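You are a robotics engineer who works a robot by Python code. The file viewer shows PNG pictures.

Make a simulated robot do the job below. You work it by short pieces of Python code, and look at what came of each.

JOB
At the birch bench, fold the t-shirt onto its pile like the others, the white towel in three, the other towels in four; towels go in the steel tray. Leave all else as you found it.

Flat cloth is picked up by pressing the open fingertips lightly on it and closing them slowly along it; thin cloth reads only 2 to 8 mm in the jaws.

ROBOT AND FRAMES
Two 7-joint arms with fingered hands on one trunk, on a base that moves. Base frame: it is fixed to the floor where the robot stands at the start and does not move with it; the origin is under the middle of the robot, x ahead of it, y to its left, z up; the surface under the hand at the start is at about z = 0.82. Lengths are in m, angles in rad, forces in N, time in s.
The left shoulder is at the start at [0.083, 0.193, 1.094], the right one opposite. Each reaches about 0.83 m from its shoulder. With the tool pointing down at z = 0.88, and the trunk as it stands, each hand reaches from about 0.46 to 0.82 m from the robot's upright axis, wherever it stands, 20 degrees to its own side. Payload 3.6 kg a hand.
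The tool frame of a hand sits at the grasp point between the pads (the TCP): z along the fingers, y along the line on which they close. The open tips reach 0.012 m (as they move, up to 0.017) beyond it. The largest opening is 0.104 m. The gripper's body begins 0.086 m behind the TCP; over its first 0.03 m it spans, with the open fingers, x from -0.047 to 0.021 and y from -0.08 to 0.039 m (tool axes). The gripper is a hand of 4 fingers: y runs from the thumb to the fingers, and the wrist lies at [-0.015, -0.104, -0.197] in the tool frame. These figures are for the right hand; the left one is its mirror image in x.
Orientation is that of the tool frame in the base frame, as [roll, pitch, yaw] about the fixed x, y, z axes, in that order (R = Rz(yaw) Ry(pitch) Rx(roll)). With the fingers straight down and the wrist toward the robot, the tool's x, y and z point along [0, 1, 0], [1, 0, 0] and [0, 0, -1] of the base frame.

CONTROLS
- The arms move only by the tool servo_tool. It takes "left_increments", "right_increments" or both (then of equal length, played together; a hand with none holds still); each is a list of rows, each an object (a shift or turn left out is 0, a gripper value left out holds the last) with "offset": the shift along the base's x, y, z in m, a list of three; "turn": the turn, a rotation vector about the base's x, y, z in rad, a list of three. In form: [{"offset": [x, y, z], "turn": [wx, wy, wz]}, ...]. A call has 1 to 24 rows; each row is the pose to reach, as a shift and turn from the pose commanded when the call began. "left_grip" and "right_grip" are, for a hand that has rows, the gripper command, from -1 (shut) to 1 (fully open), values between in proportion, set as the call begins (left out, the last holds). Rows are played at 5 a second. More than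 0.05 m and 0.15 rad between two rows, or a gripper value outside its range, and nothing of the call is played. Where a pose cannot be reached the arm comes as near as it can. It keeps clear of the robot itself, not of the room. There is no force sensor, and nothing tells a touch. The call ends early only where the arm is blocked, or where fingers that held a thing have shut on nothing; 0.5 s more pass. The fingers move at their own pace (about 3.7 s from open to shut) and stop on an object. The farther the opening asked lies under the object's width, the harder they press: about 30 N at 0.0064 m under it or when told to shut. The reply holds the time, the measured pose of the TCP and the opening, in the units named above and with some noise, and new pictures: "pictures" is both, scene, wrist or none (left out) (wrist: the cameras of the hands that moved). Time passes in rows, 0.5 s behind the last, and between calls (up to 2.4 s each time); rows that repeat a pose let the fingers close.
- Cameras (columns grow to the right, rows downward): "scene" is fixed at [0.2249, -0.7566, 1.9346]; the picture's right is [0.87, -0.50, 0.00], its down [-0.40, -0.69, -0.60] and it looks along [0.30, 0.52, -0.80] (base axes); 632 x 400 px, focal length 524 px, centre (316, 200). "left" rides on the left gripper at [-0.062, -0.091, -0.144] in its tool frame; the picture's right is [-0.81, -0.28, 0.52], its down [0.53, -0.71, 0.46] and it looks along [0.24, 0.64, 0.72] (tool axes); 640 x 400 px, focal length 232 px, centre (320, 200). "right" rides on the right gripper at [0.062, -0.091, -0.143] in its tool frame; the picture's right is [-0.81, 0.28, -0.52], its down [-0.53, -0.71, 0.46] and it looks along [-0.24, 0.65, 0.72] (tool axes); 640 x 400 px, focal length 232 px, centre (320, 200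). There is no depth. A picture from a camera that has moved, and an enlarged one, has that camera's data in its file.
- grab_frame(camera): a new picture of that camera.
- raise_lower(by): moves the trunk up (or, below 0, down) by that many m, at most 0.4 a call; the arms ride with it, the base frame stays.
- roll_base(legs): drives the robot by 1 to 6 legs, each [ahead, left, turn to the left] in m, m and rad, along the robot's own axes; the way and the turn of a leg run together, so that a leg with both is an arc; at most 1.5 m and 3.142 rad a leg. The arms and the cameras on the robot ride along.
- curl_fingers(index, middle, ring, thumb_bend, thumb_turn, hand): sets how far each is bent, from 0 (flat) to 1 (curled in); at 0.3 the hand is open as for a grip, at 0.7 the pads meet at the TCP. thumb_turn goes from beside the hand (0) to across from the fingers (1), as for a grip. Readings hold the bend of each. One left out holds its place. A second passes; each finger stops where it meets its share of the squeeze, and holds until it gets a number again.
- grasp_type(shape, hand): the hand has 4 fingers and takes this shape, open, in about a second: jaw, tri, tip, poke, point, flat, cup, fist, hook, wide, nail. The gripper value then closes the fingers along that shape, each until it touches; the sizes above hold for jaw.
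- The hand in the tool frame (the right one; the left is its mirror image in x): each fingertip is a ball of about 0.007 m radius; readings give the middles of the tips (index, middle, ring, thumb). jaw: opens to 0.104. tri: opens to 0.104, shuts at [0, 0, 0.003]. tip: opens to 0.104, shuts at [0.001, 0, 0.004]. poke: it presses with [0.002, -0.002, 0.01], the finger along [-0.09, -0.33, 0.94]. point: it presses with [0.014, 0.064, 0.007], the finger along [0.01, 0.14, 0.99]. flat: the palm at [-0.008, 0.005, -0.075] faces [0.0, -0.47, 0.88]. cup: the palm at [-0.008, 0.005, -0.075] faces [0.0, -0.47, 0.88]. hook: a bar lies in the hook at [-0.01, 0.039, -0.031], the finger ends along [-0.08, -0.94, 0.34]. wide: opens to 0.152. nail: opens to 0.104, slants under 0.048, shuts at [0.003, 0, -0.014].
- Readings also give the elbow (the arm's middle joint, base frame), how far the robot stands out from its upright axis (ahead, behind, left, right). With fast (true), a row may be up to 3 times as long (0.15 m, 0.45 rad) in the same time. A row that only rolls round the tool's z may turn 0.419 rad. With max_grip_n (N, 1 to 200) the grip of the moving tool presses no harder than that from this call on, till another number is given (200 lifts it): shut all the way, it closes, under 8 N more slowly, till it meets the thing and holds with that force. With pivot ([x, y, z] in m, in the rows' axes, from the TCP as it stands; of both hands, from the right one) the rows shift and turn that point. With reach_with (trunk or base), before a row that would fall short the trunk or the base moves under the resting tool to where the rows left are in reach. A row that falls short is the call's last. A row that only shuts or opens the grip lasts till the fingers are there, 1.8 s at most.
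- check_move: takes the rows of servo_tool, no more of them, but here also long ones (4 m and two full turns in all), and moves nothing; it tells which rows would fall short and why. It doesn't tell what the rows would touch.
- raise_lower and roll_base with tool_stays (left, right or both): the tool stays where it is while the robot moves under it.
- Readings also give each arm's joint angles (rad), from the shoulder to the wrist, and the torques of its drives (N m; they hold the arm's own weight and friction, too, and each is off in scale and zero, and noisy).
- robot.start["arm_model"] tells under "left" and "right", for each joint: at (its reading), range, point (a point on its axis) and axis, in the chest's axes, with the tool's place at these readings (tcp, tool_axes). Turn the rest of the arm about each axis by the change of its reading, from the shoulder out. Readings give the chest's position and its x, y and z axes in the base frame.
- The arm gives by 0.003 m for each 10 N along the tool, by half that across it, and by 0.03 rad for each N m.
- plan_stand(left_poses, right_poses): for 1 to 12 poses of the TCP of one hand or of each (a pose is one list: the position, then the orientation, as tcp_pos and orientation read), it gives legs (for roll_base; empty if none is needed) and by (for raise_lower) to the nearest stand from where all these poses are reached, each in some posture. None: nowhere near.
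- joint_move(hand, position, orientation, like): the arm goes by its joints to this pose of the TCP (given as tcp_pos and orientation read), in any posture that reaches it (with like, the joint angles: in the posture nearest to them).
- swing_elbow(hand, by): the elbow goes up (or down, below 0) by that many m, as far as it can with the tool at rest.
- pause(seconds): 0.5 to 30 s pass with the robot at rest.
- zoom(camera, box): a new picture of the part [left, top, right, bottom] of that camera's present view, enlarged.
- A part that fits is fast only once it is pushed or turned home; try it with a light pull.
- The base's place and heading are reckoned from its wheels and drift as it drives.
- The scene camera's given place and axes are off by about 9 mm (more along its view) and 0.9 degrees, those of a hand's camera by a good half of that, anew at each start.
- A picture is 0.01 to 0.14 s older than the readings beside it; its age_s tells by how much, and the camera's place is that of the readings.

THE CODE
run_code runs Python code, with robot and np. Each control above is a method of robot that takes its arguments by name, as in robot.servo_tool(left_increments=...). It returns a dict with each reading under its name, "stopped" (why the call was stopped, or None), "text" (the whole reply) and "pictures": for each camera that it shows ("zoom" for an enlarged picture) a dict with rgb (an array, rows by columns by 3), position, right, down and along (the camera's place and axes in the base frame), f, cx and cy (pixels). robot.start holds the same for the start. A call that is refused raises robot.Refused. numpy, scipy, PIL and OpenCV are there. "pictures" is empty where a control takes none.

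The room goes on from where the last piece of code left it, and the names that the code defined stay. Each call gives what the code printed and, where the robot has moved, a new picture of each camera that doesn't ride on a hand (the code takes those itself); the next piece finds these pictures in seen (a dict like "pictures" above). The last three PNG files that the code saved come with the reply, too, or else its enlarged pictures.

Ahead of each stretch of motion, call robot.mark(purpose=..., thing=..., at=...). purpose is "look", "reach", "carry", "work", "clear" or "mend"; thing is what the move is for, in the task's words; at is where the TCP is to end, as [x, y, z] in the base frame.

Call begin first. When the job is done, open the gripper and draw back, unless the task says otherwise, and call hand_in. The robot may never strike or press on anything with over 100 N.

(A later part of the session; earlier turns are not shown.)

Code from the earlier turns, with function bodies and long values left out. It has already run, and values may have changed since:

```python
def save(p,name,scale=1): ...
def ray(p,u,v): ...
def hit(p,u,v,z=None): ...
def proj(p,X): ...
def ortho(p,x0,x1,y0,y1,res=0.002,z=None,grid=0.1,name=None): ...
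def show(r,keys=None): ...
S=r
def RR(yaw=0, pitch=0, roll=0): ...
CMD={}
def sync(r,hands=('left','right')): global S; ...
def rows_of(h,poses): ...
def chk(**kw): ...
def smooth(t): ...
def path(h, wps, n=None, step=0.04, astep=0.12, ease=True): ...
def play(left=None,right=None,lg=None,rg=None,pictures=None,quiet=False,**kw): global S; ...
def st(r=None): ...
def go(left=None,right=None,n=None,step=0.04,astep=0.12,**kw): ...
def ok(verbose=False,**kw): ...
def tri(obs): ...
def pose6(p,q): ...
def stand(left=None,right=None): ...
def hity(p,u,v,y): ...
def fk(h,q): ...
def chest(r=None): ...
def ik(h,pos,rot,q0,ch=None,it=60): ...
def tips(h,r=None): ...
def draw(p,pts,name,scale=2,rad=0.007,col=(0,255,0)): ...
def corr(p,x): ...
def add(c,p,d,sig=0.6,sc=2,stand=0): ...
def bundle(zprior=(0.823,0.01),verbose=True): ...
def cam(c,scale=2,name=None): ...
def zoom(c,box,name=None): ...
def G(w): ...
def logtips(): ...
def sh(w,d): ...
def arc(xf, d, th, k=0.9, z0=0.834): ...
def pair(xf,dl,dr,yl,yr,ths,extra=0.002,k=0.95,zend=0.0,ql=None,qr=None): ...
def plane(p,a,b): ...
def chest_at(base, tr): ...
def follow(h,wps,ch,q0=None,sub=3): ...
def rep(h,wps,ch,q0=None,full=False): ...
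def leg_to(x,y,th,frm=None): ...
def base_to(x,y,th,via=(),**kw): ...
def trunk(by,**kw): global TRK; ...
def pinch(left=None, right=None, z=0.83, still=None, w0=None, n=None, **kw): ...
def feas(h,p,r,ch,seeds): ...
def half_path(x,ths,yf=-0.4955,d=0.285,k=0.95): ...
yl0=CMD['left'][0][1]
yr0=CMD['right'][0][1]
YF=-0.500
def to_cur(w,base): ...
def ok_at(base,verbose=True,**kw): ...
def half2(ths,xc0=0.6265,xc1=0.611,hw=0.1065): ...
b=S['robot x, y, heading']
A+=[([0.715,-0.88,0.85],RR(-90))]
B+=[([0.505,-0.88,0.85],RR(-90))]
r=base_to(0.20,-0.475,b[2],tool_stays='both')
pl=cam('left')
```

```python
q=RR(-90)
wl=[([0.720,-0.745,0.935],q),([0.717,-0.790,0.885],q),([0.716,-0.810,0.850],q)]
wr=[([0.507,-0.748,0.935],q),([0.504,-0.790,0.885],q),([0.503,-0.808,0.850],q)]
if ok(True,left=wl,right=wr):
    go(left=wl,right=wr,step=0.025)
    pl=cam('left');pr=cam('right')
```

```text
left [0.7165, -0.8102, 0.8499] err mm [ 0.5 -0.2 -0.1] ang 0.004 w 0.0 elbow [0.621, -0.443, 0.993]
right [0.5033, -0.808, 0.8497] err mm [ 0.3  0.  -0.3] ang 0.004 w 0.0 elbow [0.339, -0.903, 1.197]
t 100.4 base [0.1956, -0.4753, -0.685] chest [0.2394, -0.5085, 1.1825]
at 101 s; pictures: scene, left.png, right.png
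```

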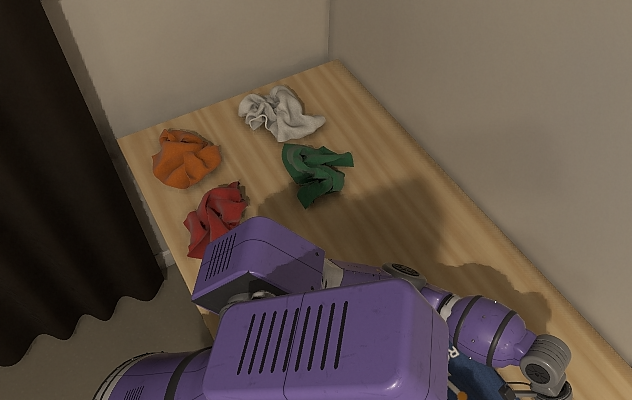

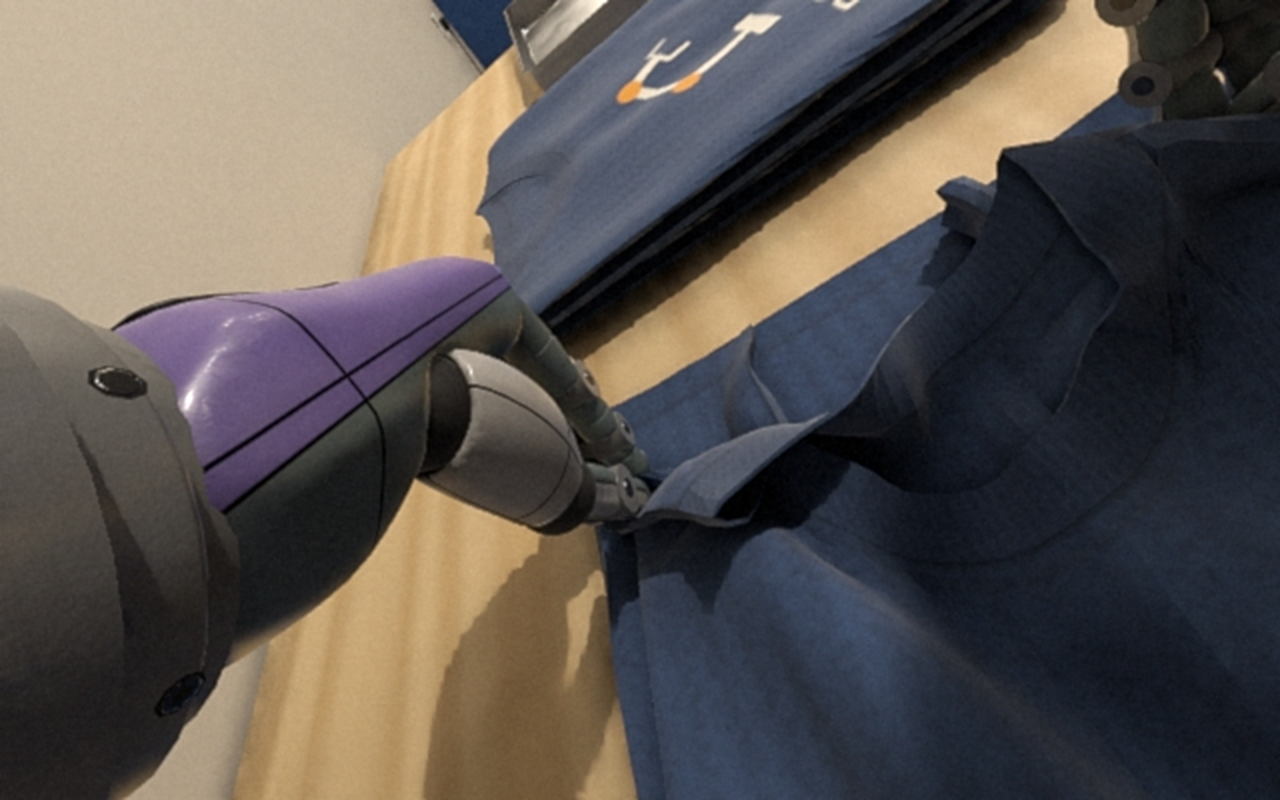

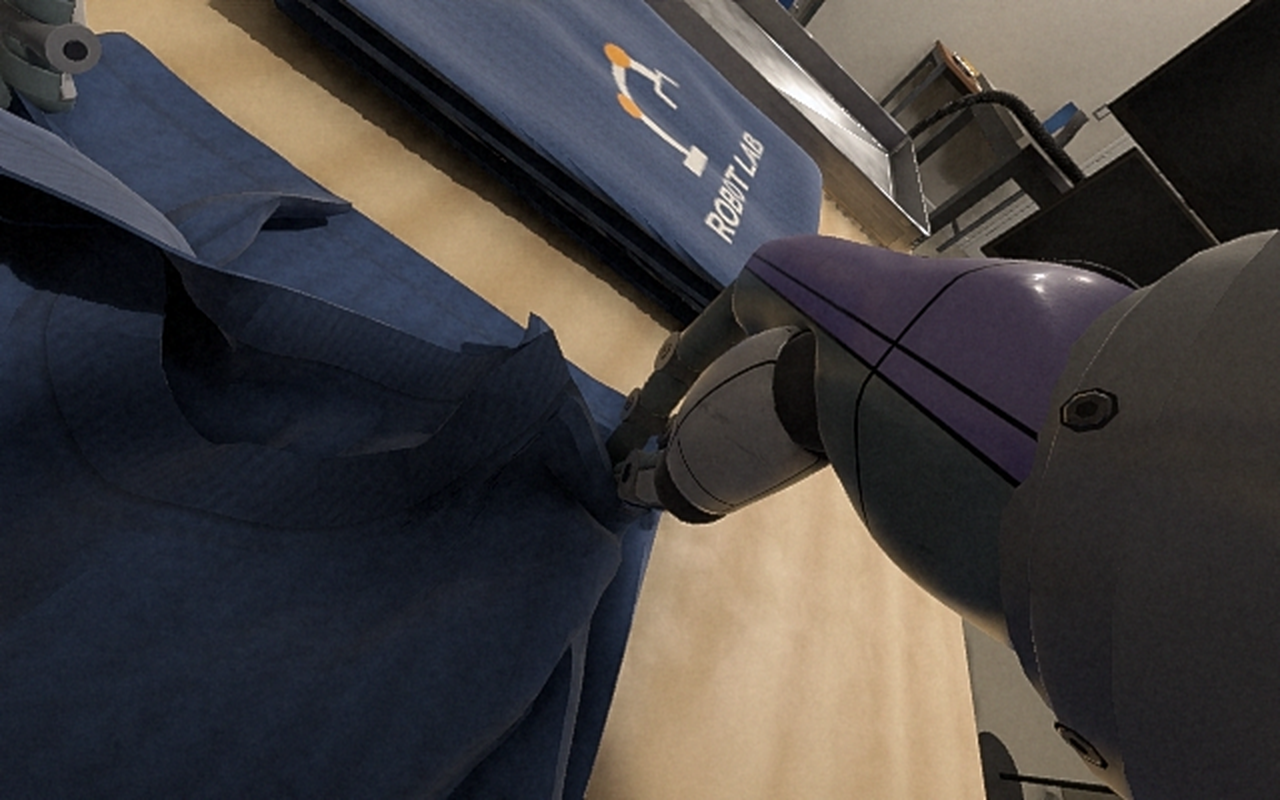

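```python
robot.mark(purpose='clear',thing='t-shirt',at=[0.72,-0.86,0.90])
A=[(np.array([0.722,-0.811,0.847]),q)];B=[(np.array([0.498,-0.809,0.847]),q)]
play(left=A,right=B,quiet=True)
A=[CMD['left']]+path('left',[([0.724,-0.868,0.844],q)],n=7); B=[CMD['right']]+path('right',[([0.496,-0.866,0.844],q)],n=7)
play(left=A,right=B,lg=G(0.04),rg=G(0.04))
go(left=[([0.724,-0.87,0.87],q),([0.72,-0.83,0.94],q)],right=[([0.496,-0.868,0.87],q),([0.50,-0.83,0.94],q)],step=0.03)
pl=cam('left');pr=cam('right')
```

```text
left [0.7238, -0.8683, 0.8442] err mm [-0.2 -0.3  0.2] ang 0.004 w 0.04 elbow [0.61, -0.505, 1.015]
right [0.4966, -0.8664, 0.8442] err mm [ 0.6 -0.4  0.2] ang 0.003 w 0.0408 elbow [0.305, -0.929, 1.201]
t 104.7 base [0.1956, -0.4753, -0.685] chest [0.2394, -0.5087, 1.1824]
left [0.7197, -0.8297, 0.9397] err mm [-0.3  0.3 -0.3] ang 0.006 w 0.04 elbow [0.636, -0.473, 1.033]
right [0.5, -0.8302, 0.94] err mm [ 0.  -0.2  0. ] ang 0.003 w 0.0408 elbow [0.303, -0.918, 1.255]
t 106.1 base [0.1956, -0.4753, -0.685] chest [0.2394, -0.5086, 1.1824]
at 106 s; pictures: scene, left.png, right.png
```

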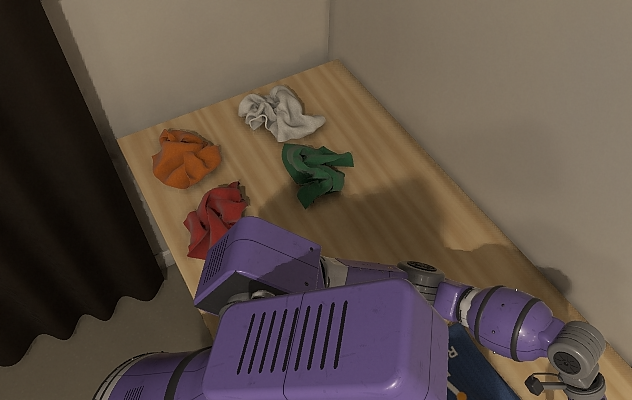

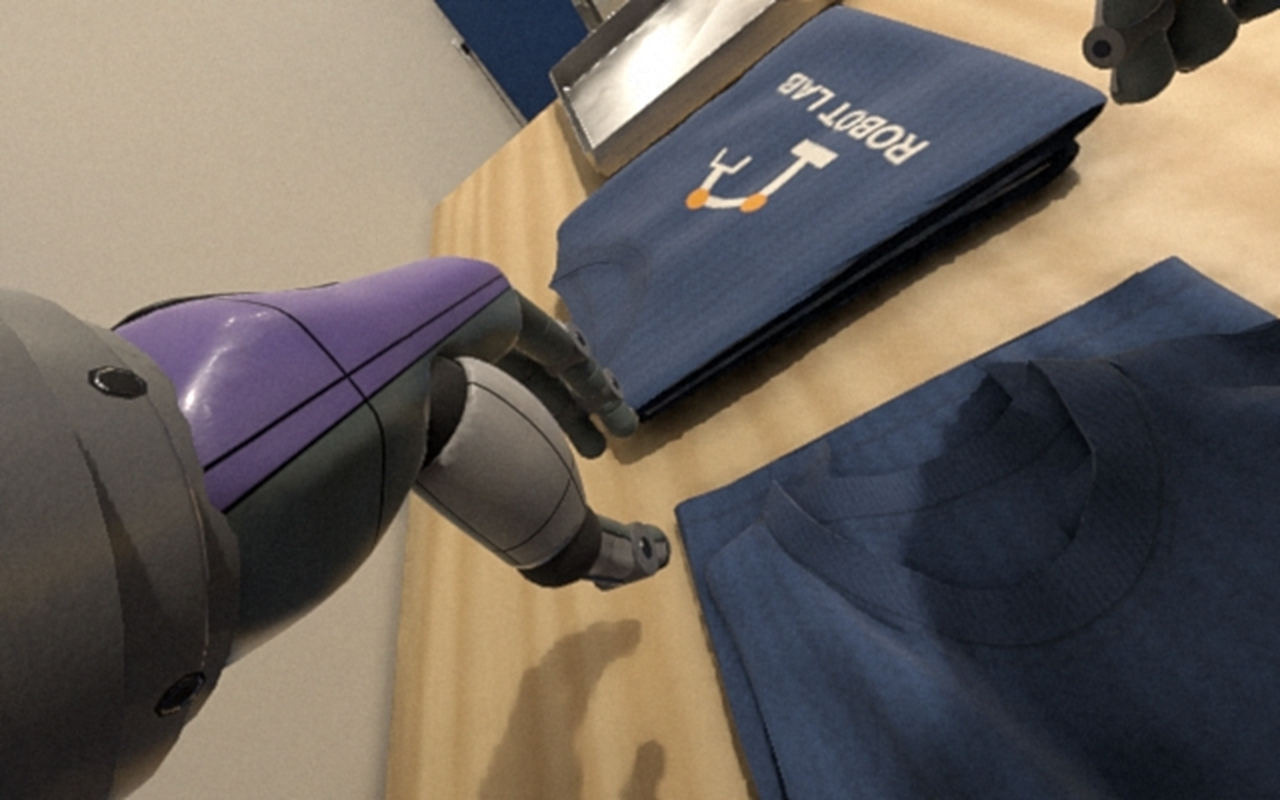

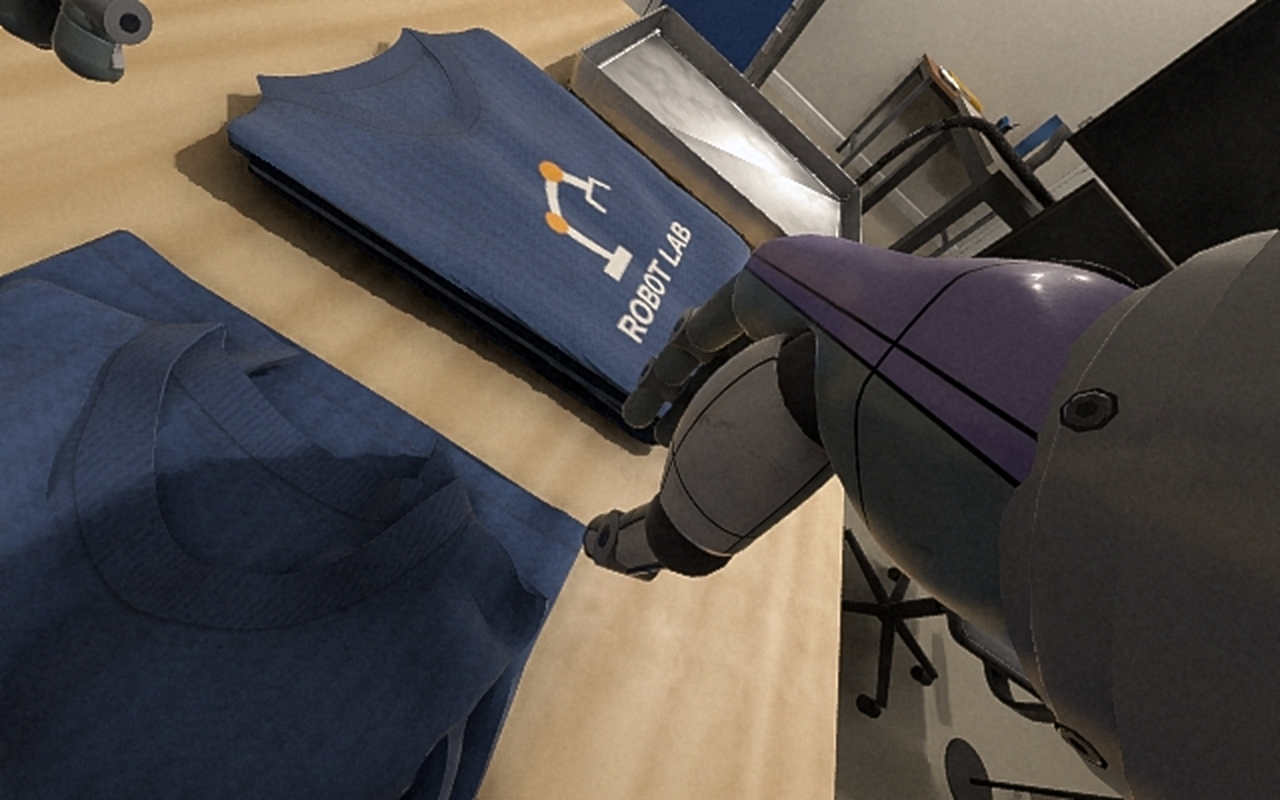

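```python
ortho(pl,0.40,0.85,-1.25,-0.6,0.0006,grid=0.05,z=0.833,name='o1.png')
ortho(pr,0.40,0.85,-1.25,-0.6,0.0006,grid=0.05,z=0.833,name='o2.png')
zs3=zoom('scene',[400,290,560,400],'z1.png')
for nm,a,b in [('hem far',(677,506),(125,231)),('hem near',(1174,257),(585,525)),('neck far',(773,479),(222,324)),('neck near',(1029,361),(460,478)),('sh far',(706,570),(30,277)),('pile dot1',(754,203),(555,223)),('dot2',(697,198),(550,173)),('pile neck r',(550,286),(404,28))]:
    print(nm,tri([(pl,a[0]/2,a[1]/2),(pr,b[0]/2,b[1]/2)]))
```

```text
hem far (array([ 0.7418, -0.8667,  0.8286]), [array([-0.1, -0.2]), array([-0.2,  0.2])])
hem near (array([ 0.4764, -0.8478,  0.8341]), [array([-0.4, -0.3]), array([-0.2,  0.3])])
neck far (array([ 0.6817, -0.8492,  0.8315]), [array([0.2, 0.3]), array([ 0.3, -0.3])])
neck near (array([ 0.55  , -0.8366,  0.8358]), [array([-0., -0.]), array([-0.,  0.])])
sh far (array([ 0.7377, -0.8232,  0.834 ]), [array([-0.8, -1.5]), array([-1.9,  1.6])])
pile dot1 (array([ 0.5921, -1.0351,  0.8535]), [array([0.2, 0.3]), array([ 0.2, -0.3])])
dot2 (array([ 0.6203, -1.0893,  0.8504]), [array([0.4, 0.6]), array([ 0.4, -0.7])])
pile neck r (array([ 0.7806, -1.1431,  0.839 ]), [array([-0., -0.]), array([-0.,  0.])])
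at 106 s; pictures: o1.png, o2.png, z1.png
```

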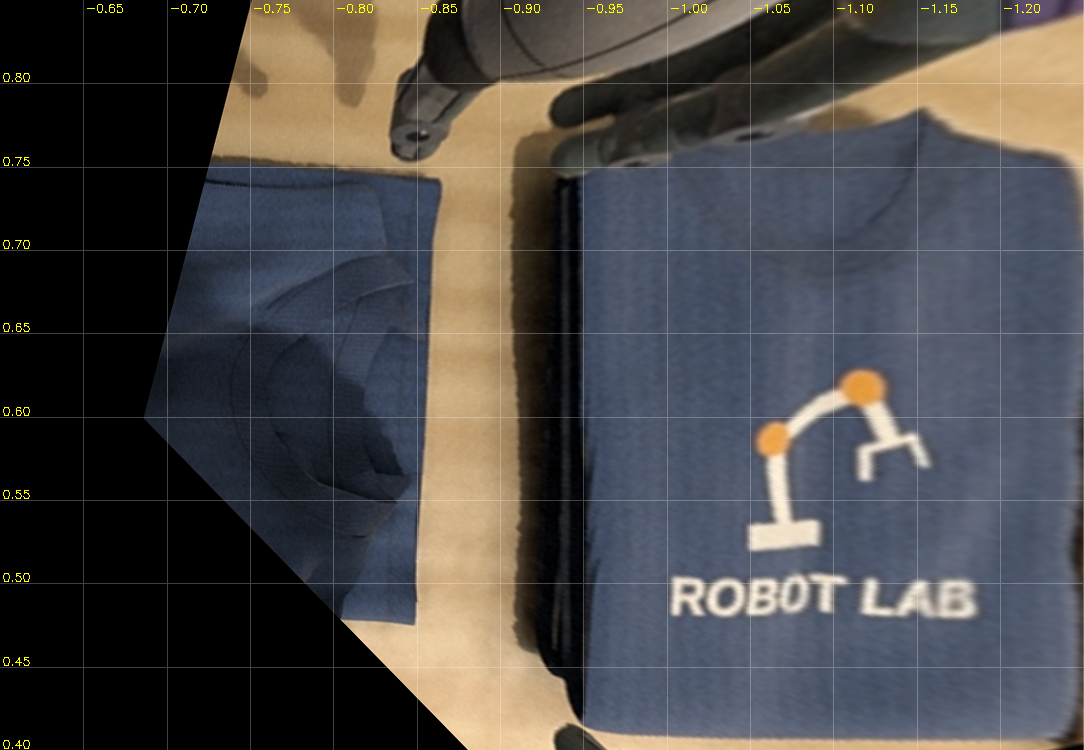

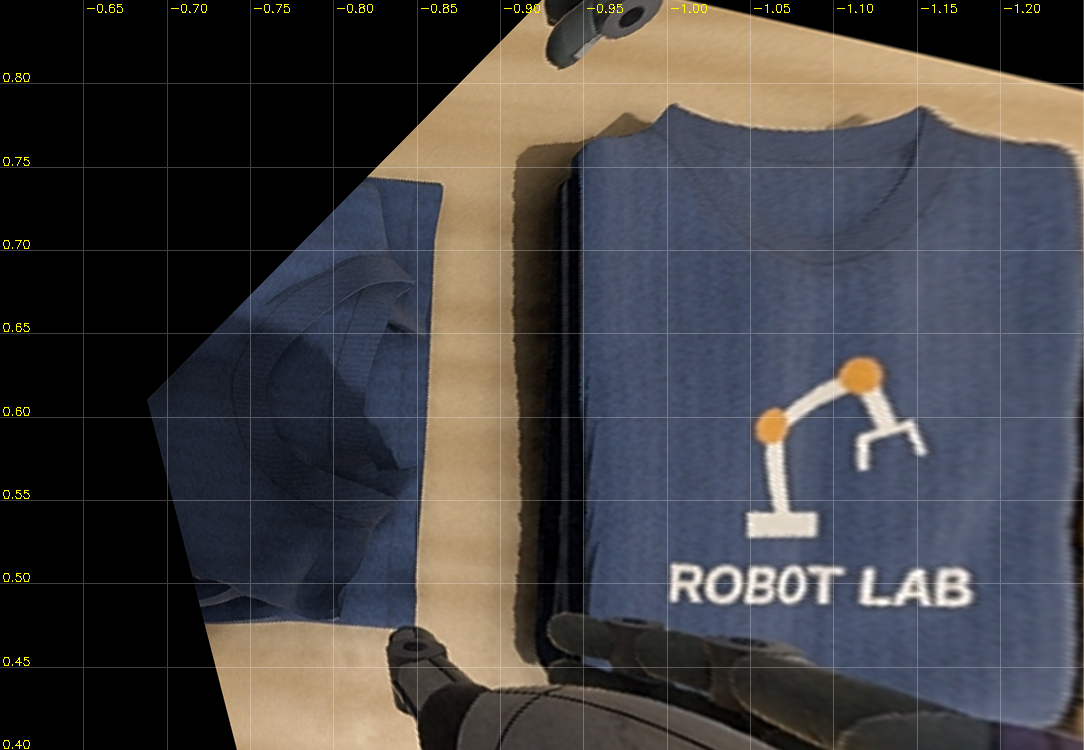

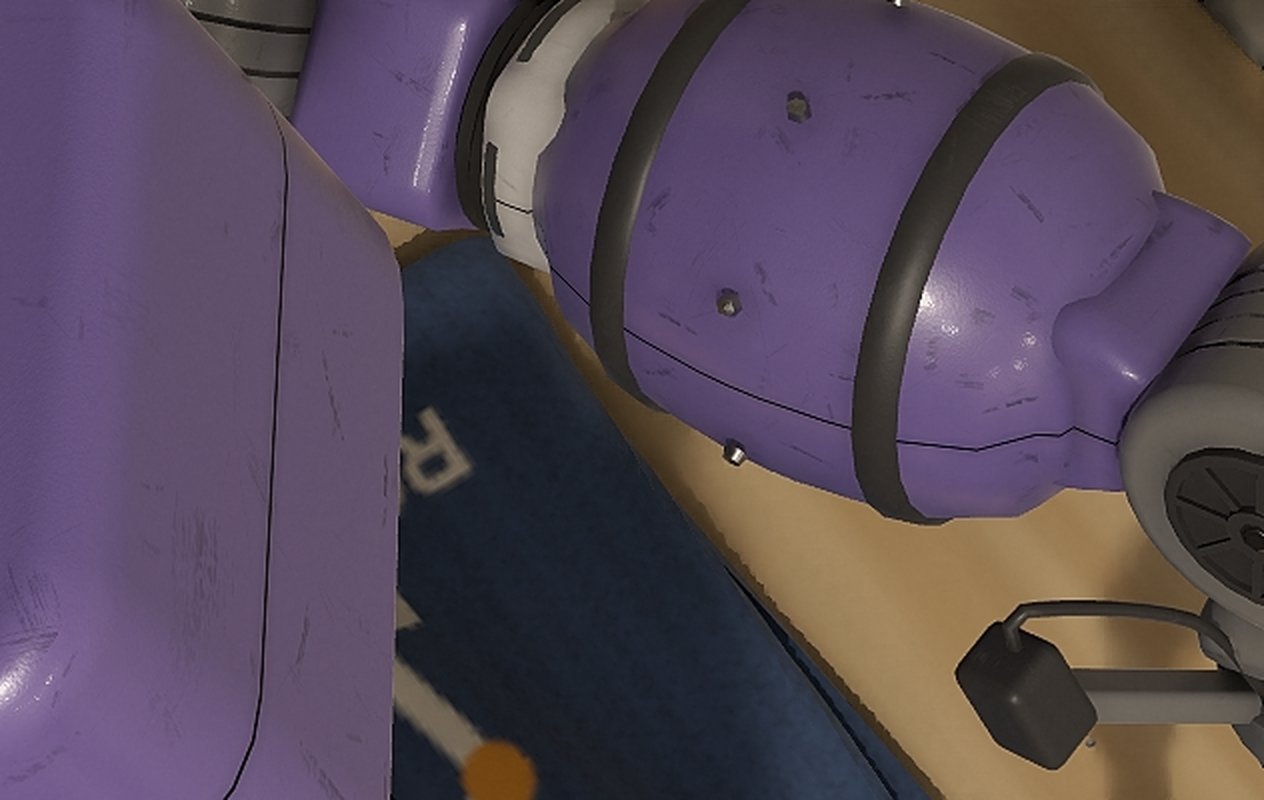

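```python
print(hit(zs3,480/2,238/2,0.835))
robot.mark(purpose='reach',thing='t-shirt',at=[0.717,-0.818,0.833])
go(left=[([0.717,-0.818,0.865],q)],right=[([0.505,-0.808,0.865],q)],step=0.025,lg=G(0.047),rg=G(0.047))
go(left=[([0.717,-0.818,0.831],q)],right=[([0.505,-0.808,0.831],q)],step=0.008)
zl=zoom('left',[200,130,520,330],'z1.png');zr=zoom('right',[120,130,440,330],'z2.png')
```

```text
[ 0.76043153 -0.50492977  0.835     ]
left [0.7173, -0.8178, 0.8647] err mm [ 0.3  0.2 -0.3] ang 0.004 w 0.046 elbow [0.621, -0.453, 0.999]
right [0.5057, -0.8081, 0.8645] err mm [ 0.7 -0.1 -0.5] ang 0.003 w 0.0467 elbow [0.338, -0.902, 1.208]
t 107.4 base [0.1957, -0.4753, -0.685] chest [0.2393, -0.5085, 1.1835]
left [0.7165, -0.8185, 0.8376] err mm [-0.5 -0.5  6.6] ang 0.004 w 0.0475 elbow [0.614, -0.454, 0.991]
right [0.506, -0.8076, 0.8371] err mm [1.  0.4 6.1] ang 0.015 w 0.048 elbow [0.341, -0.901, 1.189]
t 108.8 base [0.1956, -0.4753, -0.685] chest [0.2379, -0.5075, 1.1839]
at 109 s; pictures: scene, z1.png, z2.png
```

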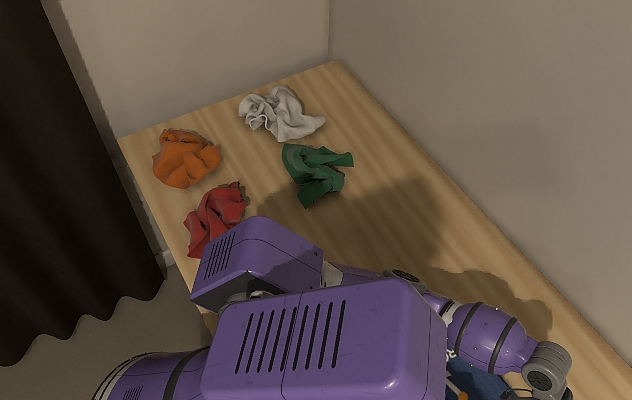

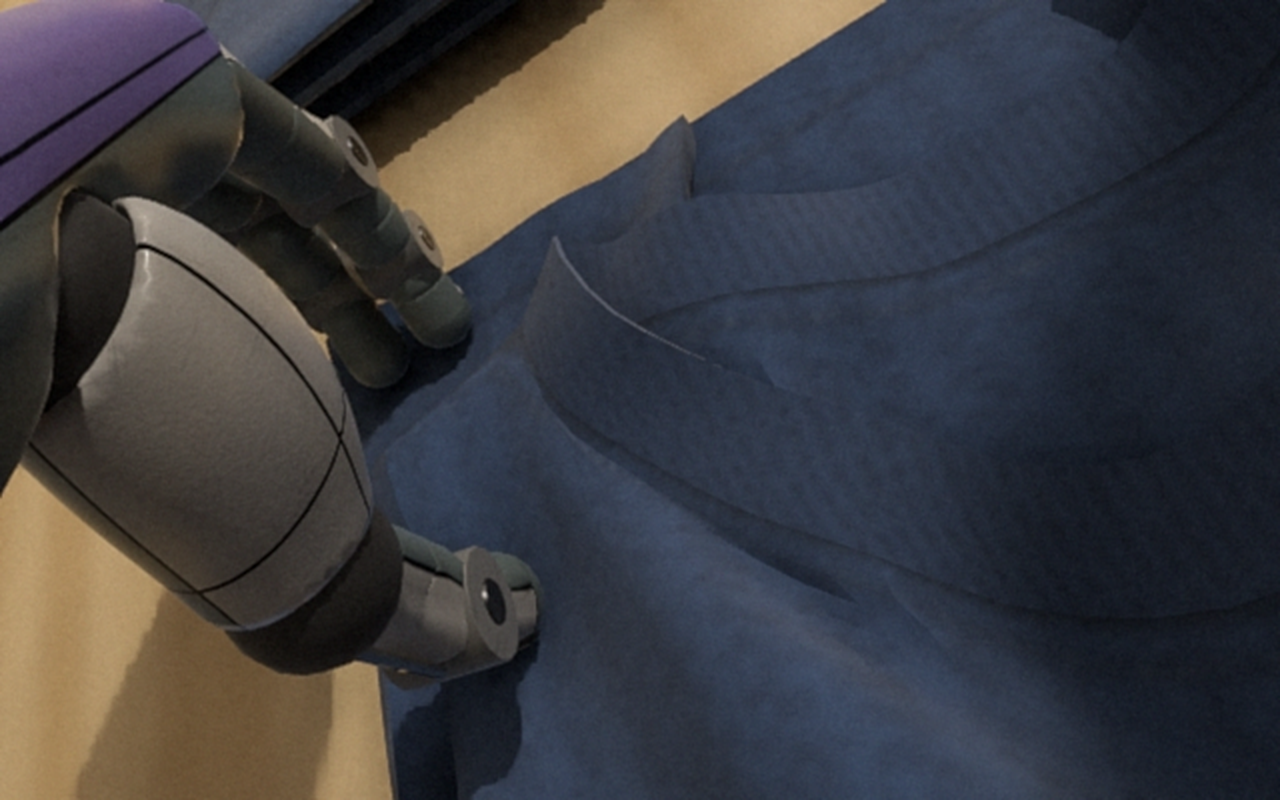

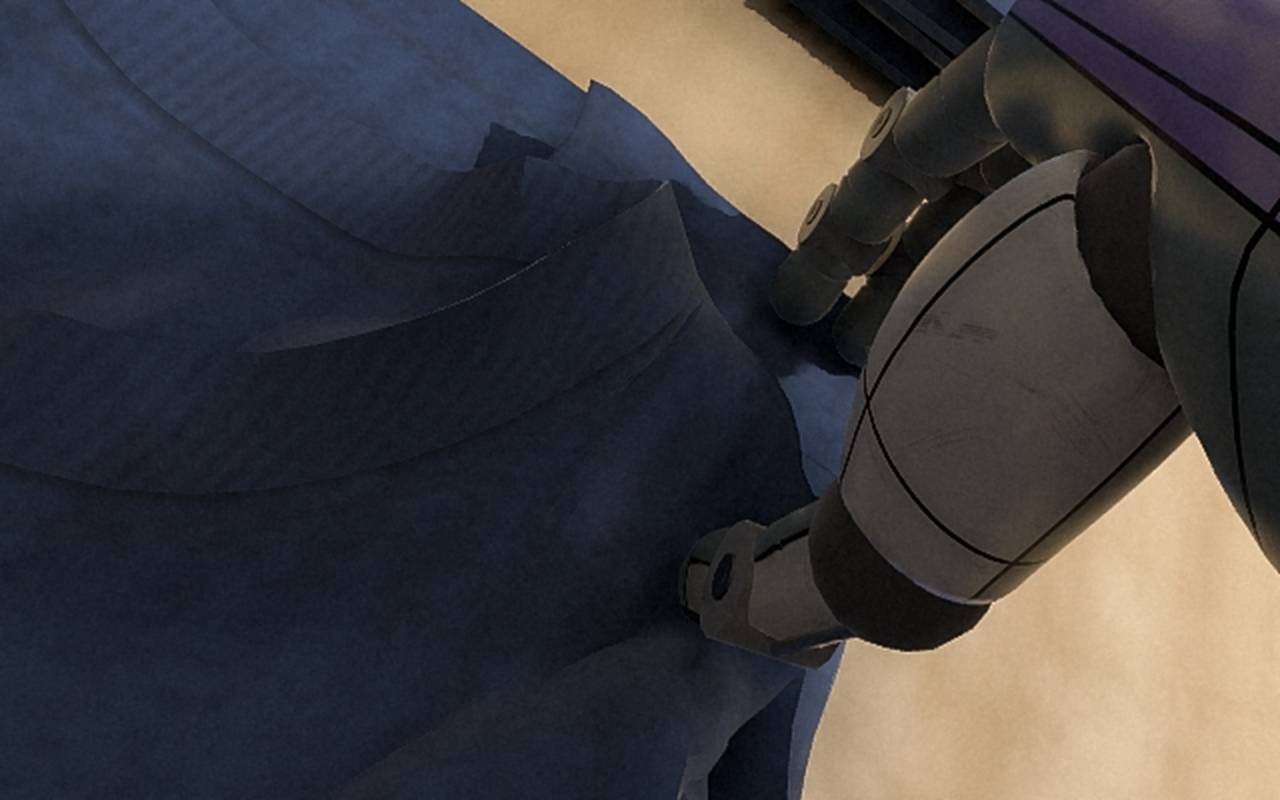

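```python
robot.mark(purpose='carry',thing='t-shirt',at=[0.76,-1.0,0.88])
pinch(left=True,right=True,z=0.832,still=dict(left='thumb',right='thumb'),max_grip_n=22); logtips()
pL=CMD['left'][0];pR=CMD['right'][0]
go(left=[(pL+[0.002,0.004,0.03],q)],right=[(pR+[-0.002,0.004,0.03],q)],step=0.01); logtips()
pl=cam('left');pr=cam('right')
```

```text
left [0.7169, -0.7964, 0.8386] err mm [-0.1 -2.2  6.6] ang 0.008 w 0.0 elbow [0.617, -0.43, 0.983]
right [0.5059, -0.7857, 0.8377] err mm [ 0.9 -1.7  5.7] ang 0.009 w 0.0 elbow [0.35, -0.893, 1.174]
t 111.8 base [0.1957, -0.4753, -0.685] chest [0.2382, -0.5083, 1.1825]
('left', 'jaw', 0.0, [[-0.0079, 0.0053, 0.0051], [0.0114, 0.0043, 0.0032], [0.0281, 0.0007, 0.0002], [0.0007, -0.0103, 0.0028]])
('right', 'jaw', 0.0, [[0.006, 0.0056, 0.0048], [-0.0114, 0.0049, 0.0053], [-0.0267, 0.0002, -0.0003], [0.0008, -0.0097, 0.0025]])
left [0.7193, -0.7903, 0.862] err mm [ 0.3 -0.1  0. ] ang 0.003 w 0.0 elbow [0.625, -0.426, 0.994]
right [0.5037, -0.7802, 0.8625] err mm [ 0.7 -0.2  0.5] ang 0.004 w 0.0 elbow [0.348, -0.894, 1.189]
t 113.2 base [0.1956, -0.4753, -0.685] chest [0.2392, -0.5086, 1.1834]
('left', 'jaw', 0.0, [[-0.006, 0.005, 0.0054], [0.0102, 0.0037, 0.0045], [0.0281, 0.0007, 0.0002], [-0.0006, -0.0095, 0.0037]])
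('right', 'jaw', 0.0, [[0.0049, 0.0054, 0.0042], [-0.0123, 0.0026, 0.0042], [-0.0267, 0.0002, -0.0003], [-0.0002, -0.0102, 0.0025]])
at 114 s; pictures: scene, left.png, right.png
```

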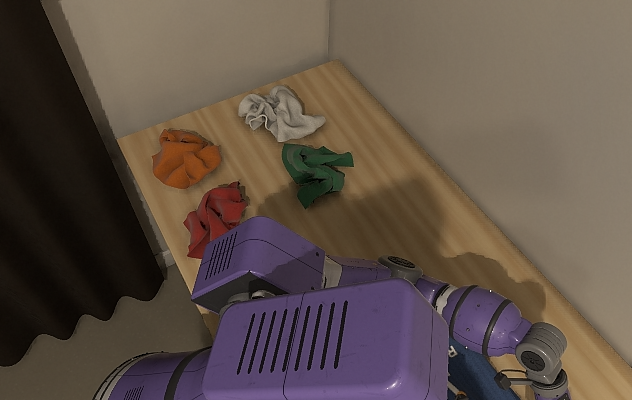

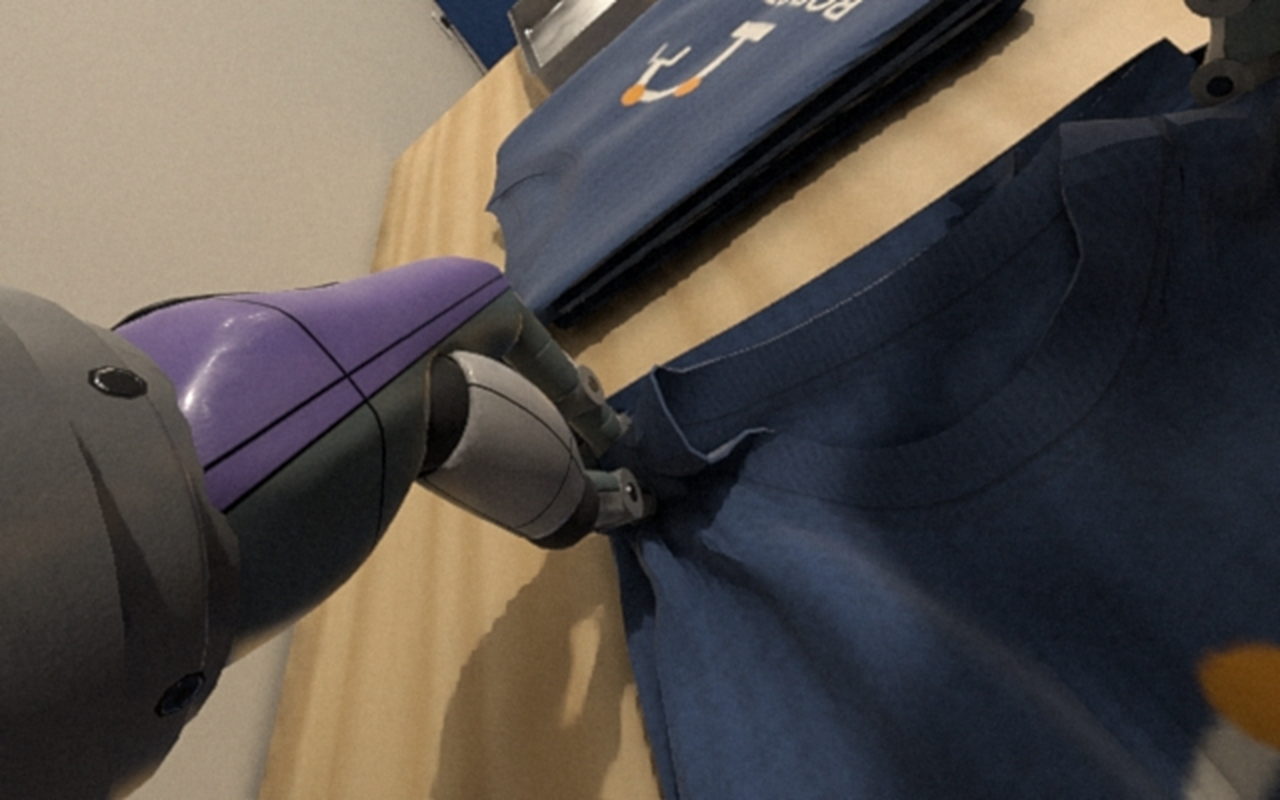

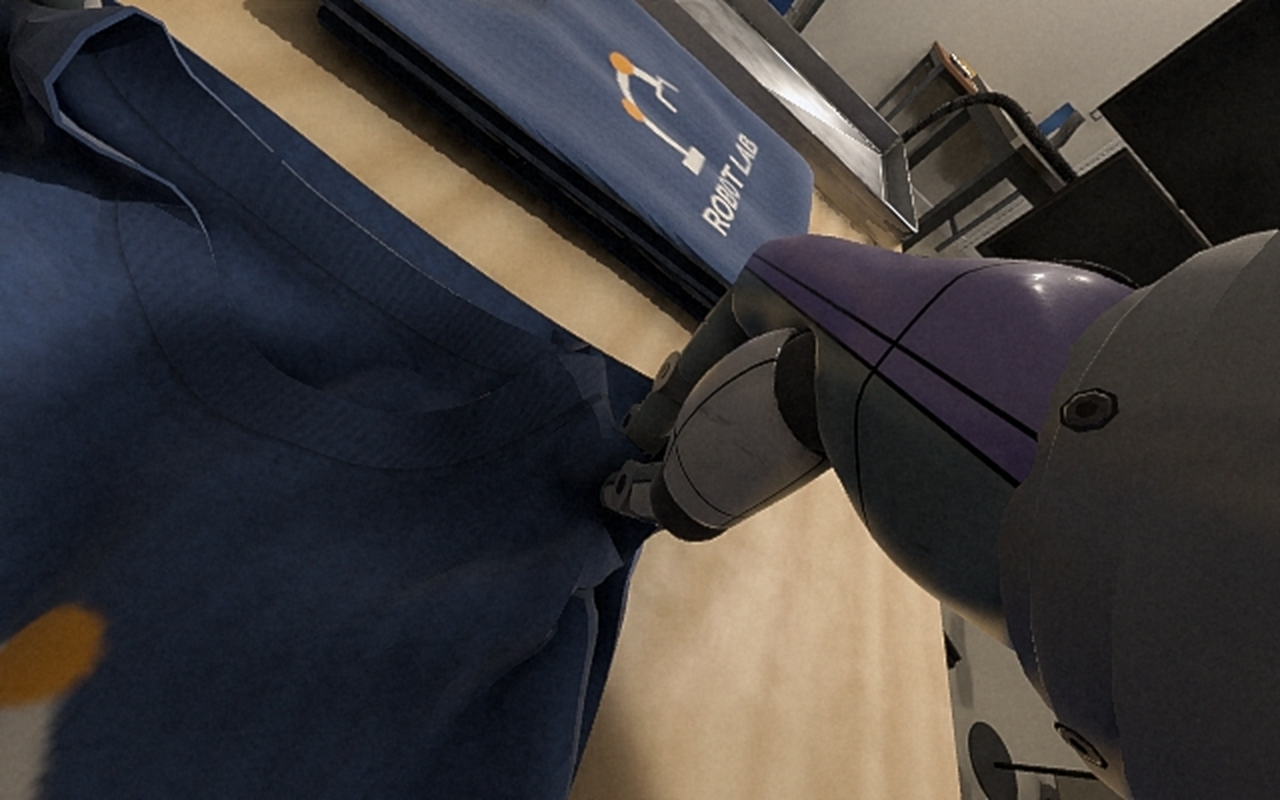

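```python
for u,v in[(1167,40),(900,228),(610,400)]: print(hit(pl,u/2,v/2,0.826).round(3))
for u,v in[(200,58),(450,270),(650,378)]: print(hit(pr,u/2,v/2,0.826).round(3))
print(tri([(pl,655/2,368/2),(pr,157/2,15/2)]),tri([(pl,1061/2,125/2),(pr,555/2,350/2)]))
zl=zoom('left',[240,150,460,330],'z1.png');zr=zoom('right',[200,140,420,330],'z2.png')
```

```text
[ 0.454 -0.857  0.826]
[ 0.57  -0.851  0.826]
[ 0.73  -0.863  0.826]
[ 0.74  -0.866  0.826]
[ 0.609 -0.844  0.826]
[ 0.499 -0.858  0.826]
(array([ 0.6828, -0.7998,  0.8945]), [array([-0.5, -1. ]), array([-0.8,  1.1])]) (array([ 0.5524, -0.7949,  0.8828]), [array([4.3, 6. ]), array([ 3.2, -5.1])])
at 114 s; pictures: z1.png, z2.png
```

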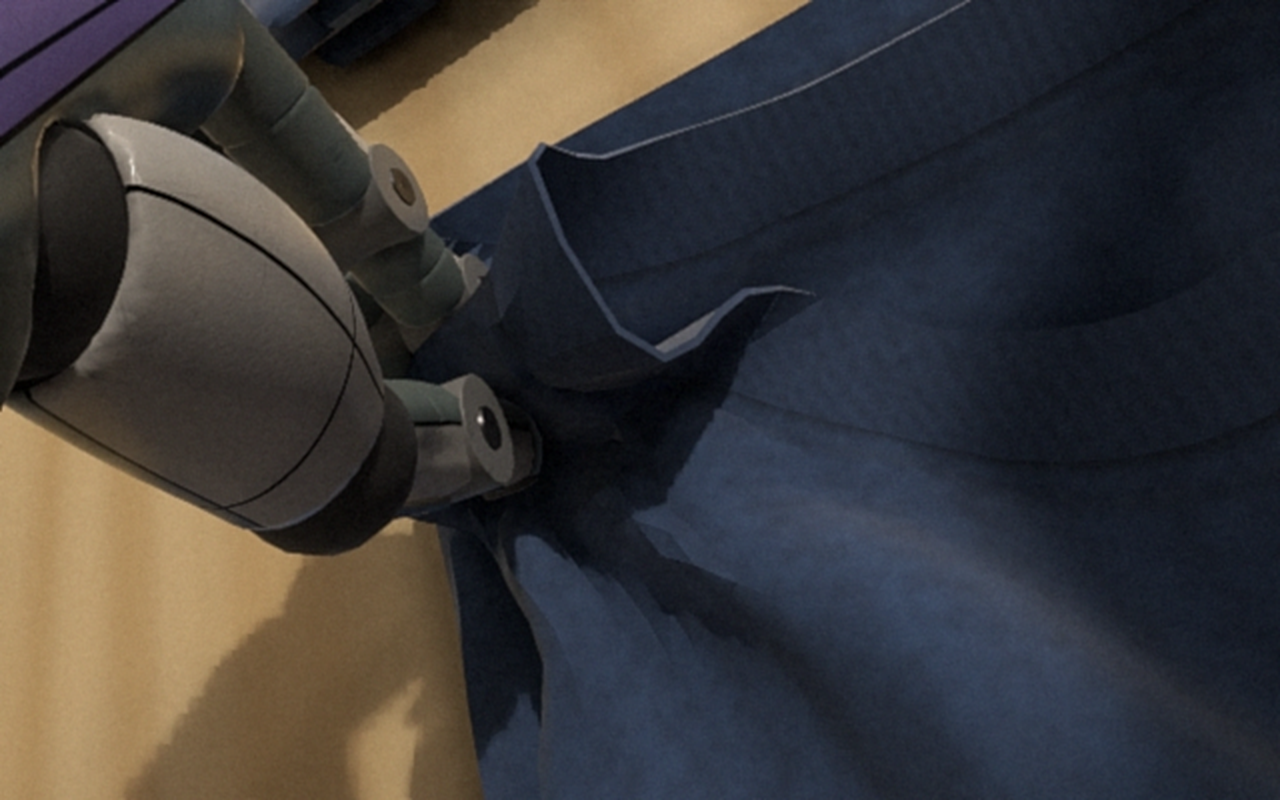

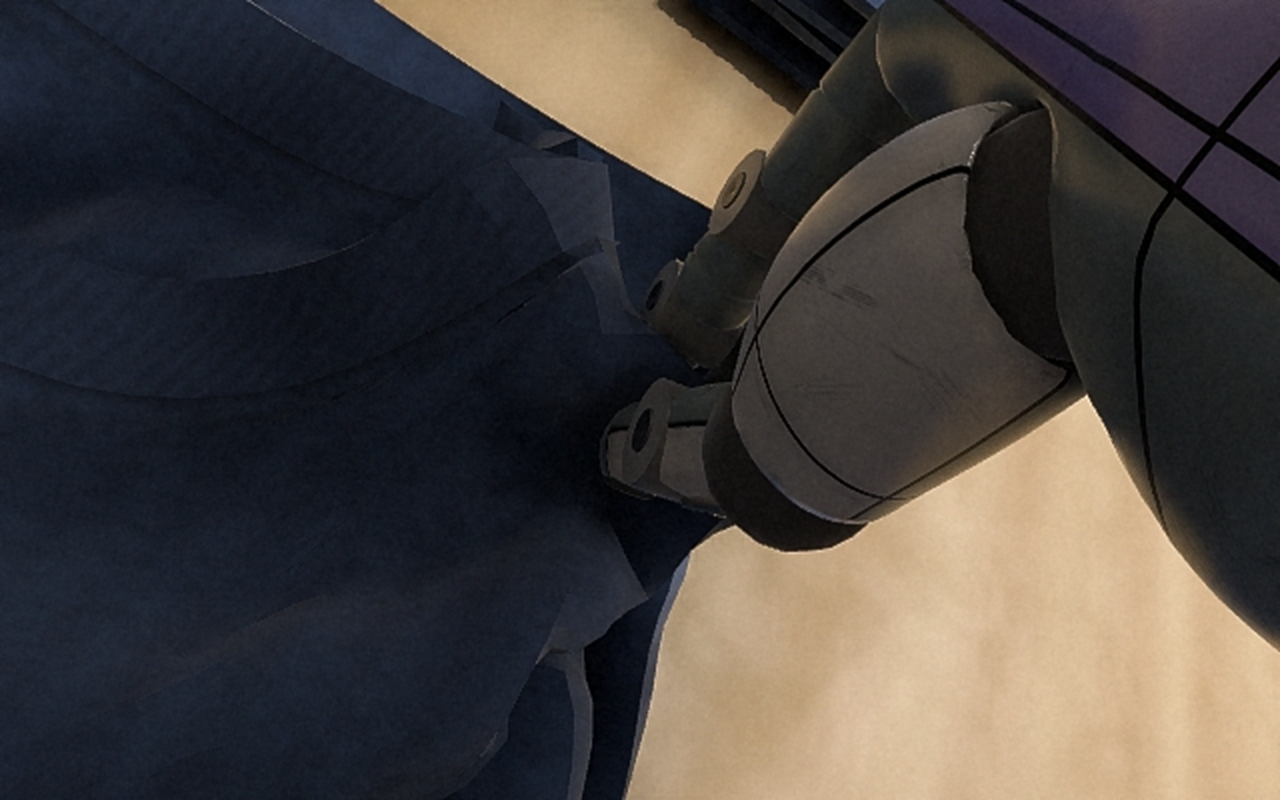

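```python
pL=CMD['left'][0];pR=CMD['right'][0]
go(left=[(pL+[0.001,0.025,0.07],q)],right=[(pR+[-0.001,0.025,0.07],q)],step=0.015); logtips()
pl=cam('left');pr=cam('right')
```

```text
left [0.7207, -0.7652, 0.9322] err mm [0.7 0.  0.2] ang 0.003 w 0.0 elbow [0.643, -0.411, 1.017]
right [0.5023, -0.7554, 0.932] err mm [ 0.3 -0.4  0. ] ang 0.004 w 0.0 elbow [0.35, -0.887, 1.228]
t 115.1 base [0.1956, -0.4753, -0.685] chest [0.2392, -0.5086, 1.1834]
('left', 'jaw', 0.0, [[-0.006, 0.005, 0.0054], [0.0102, 0.0037, 0.0045], [0.0281, 0.0007, 0.0002], [-0.0006, -0.0095, 0.0037]])
('right', 'jaw', 0.0, [[0.0049, 0.0054, 0.0042], [-0.0123, 0.0026, 0.0042], [-0.0267, 0.0002, -0.0003], [-0.0002, -0.0102, 0.0025]])
at 116 s; pictures: scene, left.png, right.png
```

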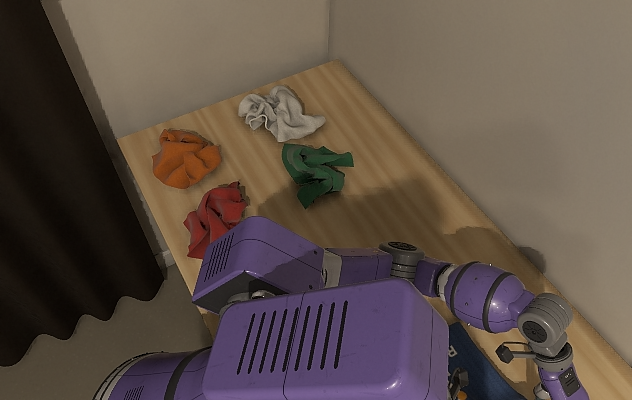

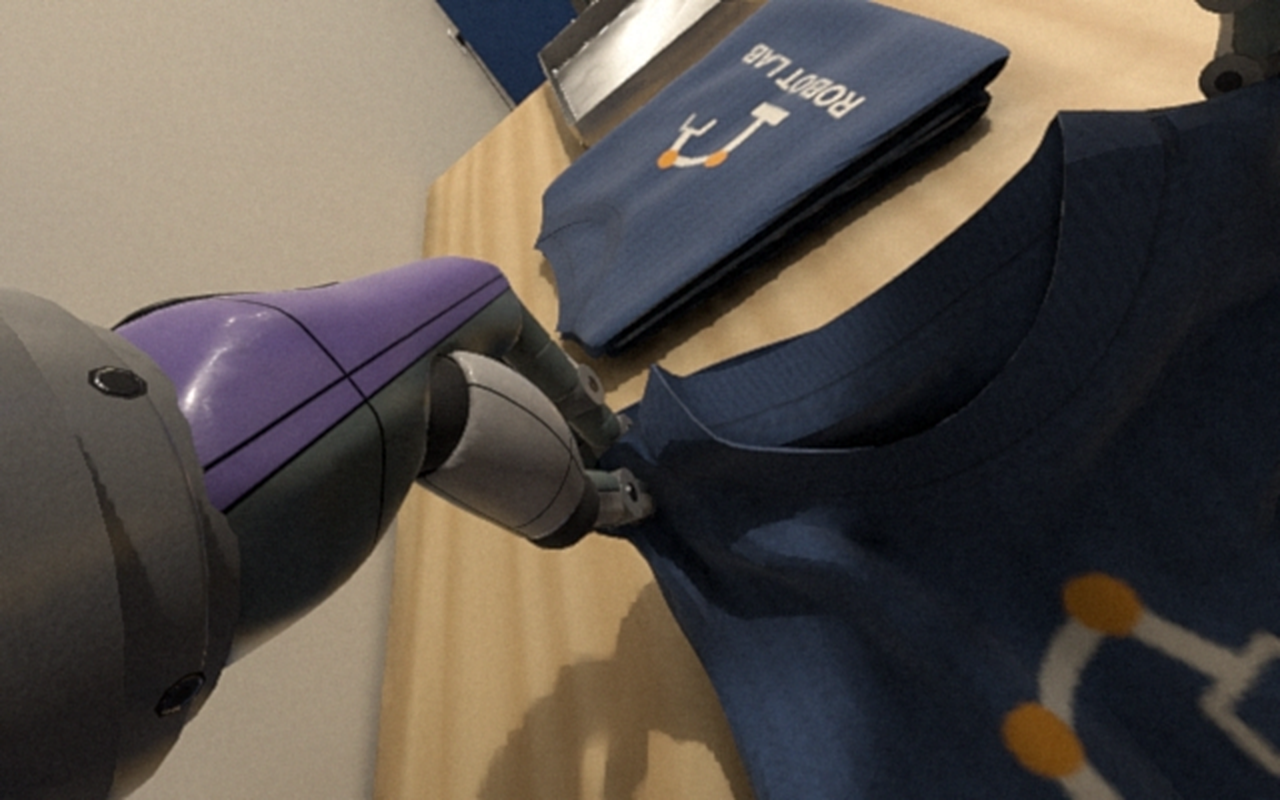

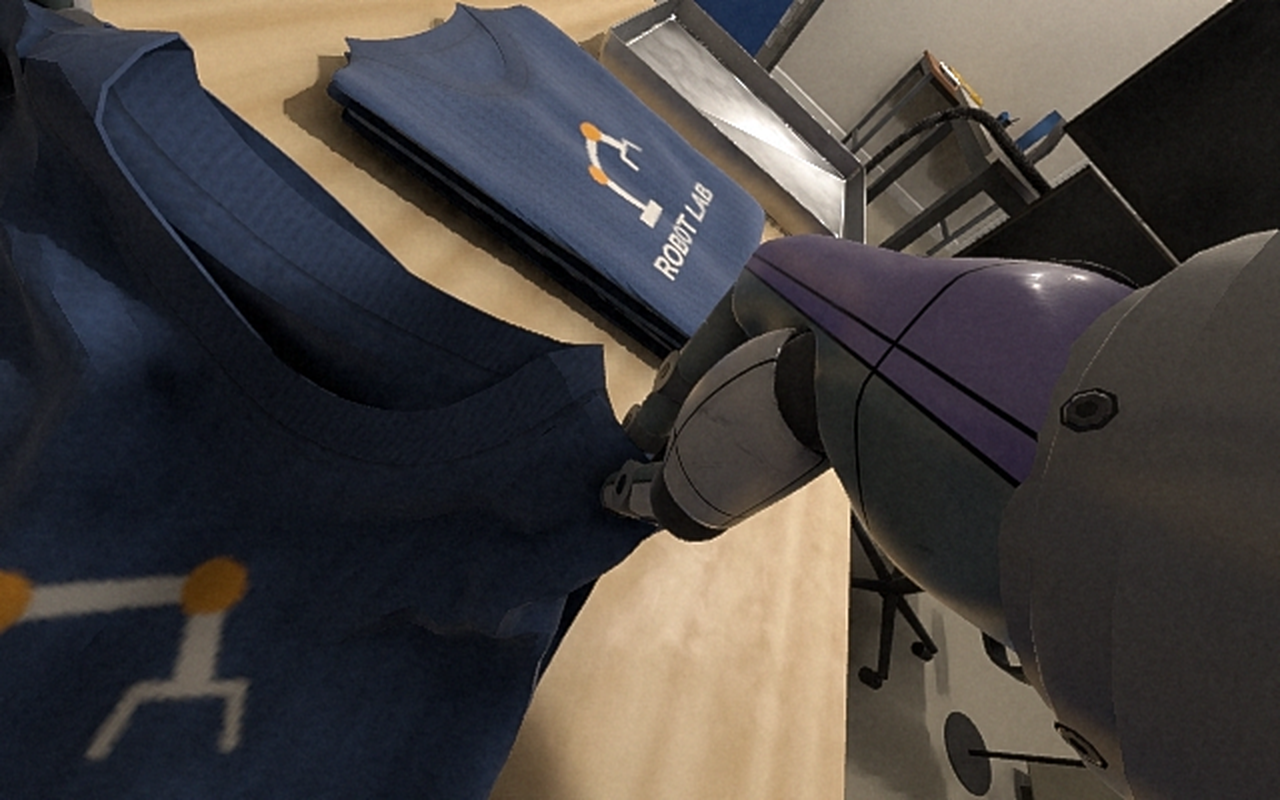

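```python
pts=[[x,-0.848-(x-0.476)*0.05,0.826] for x in np.linspace(0.476,0.742,12)]+[[0.476,y,0.826] for y in np.linspace(-0.84,-0.6,10)]+[[0.745,y,0.826] for y in np.linspace(-0.84,-0.6,10)]
draw(pl,pts,'z1.png',rad=0.002);draw(pr,pts,'z2.png',rad=0.002);
```

```text
at 116 s; pictures: z1.png, z2.png
```

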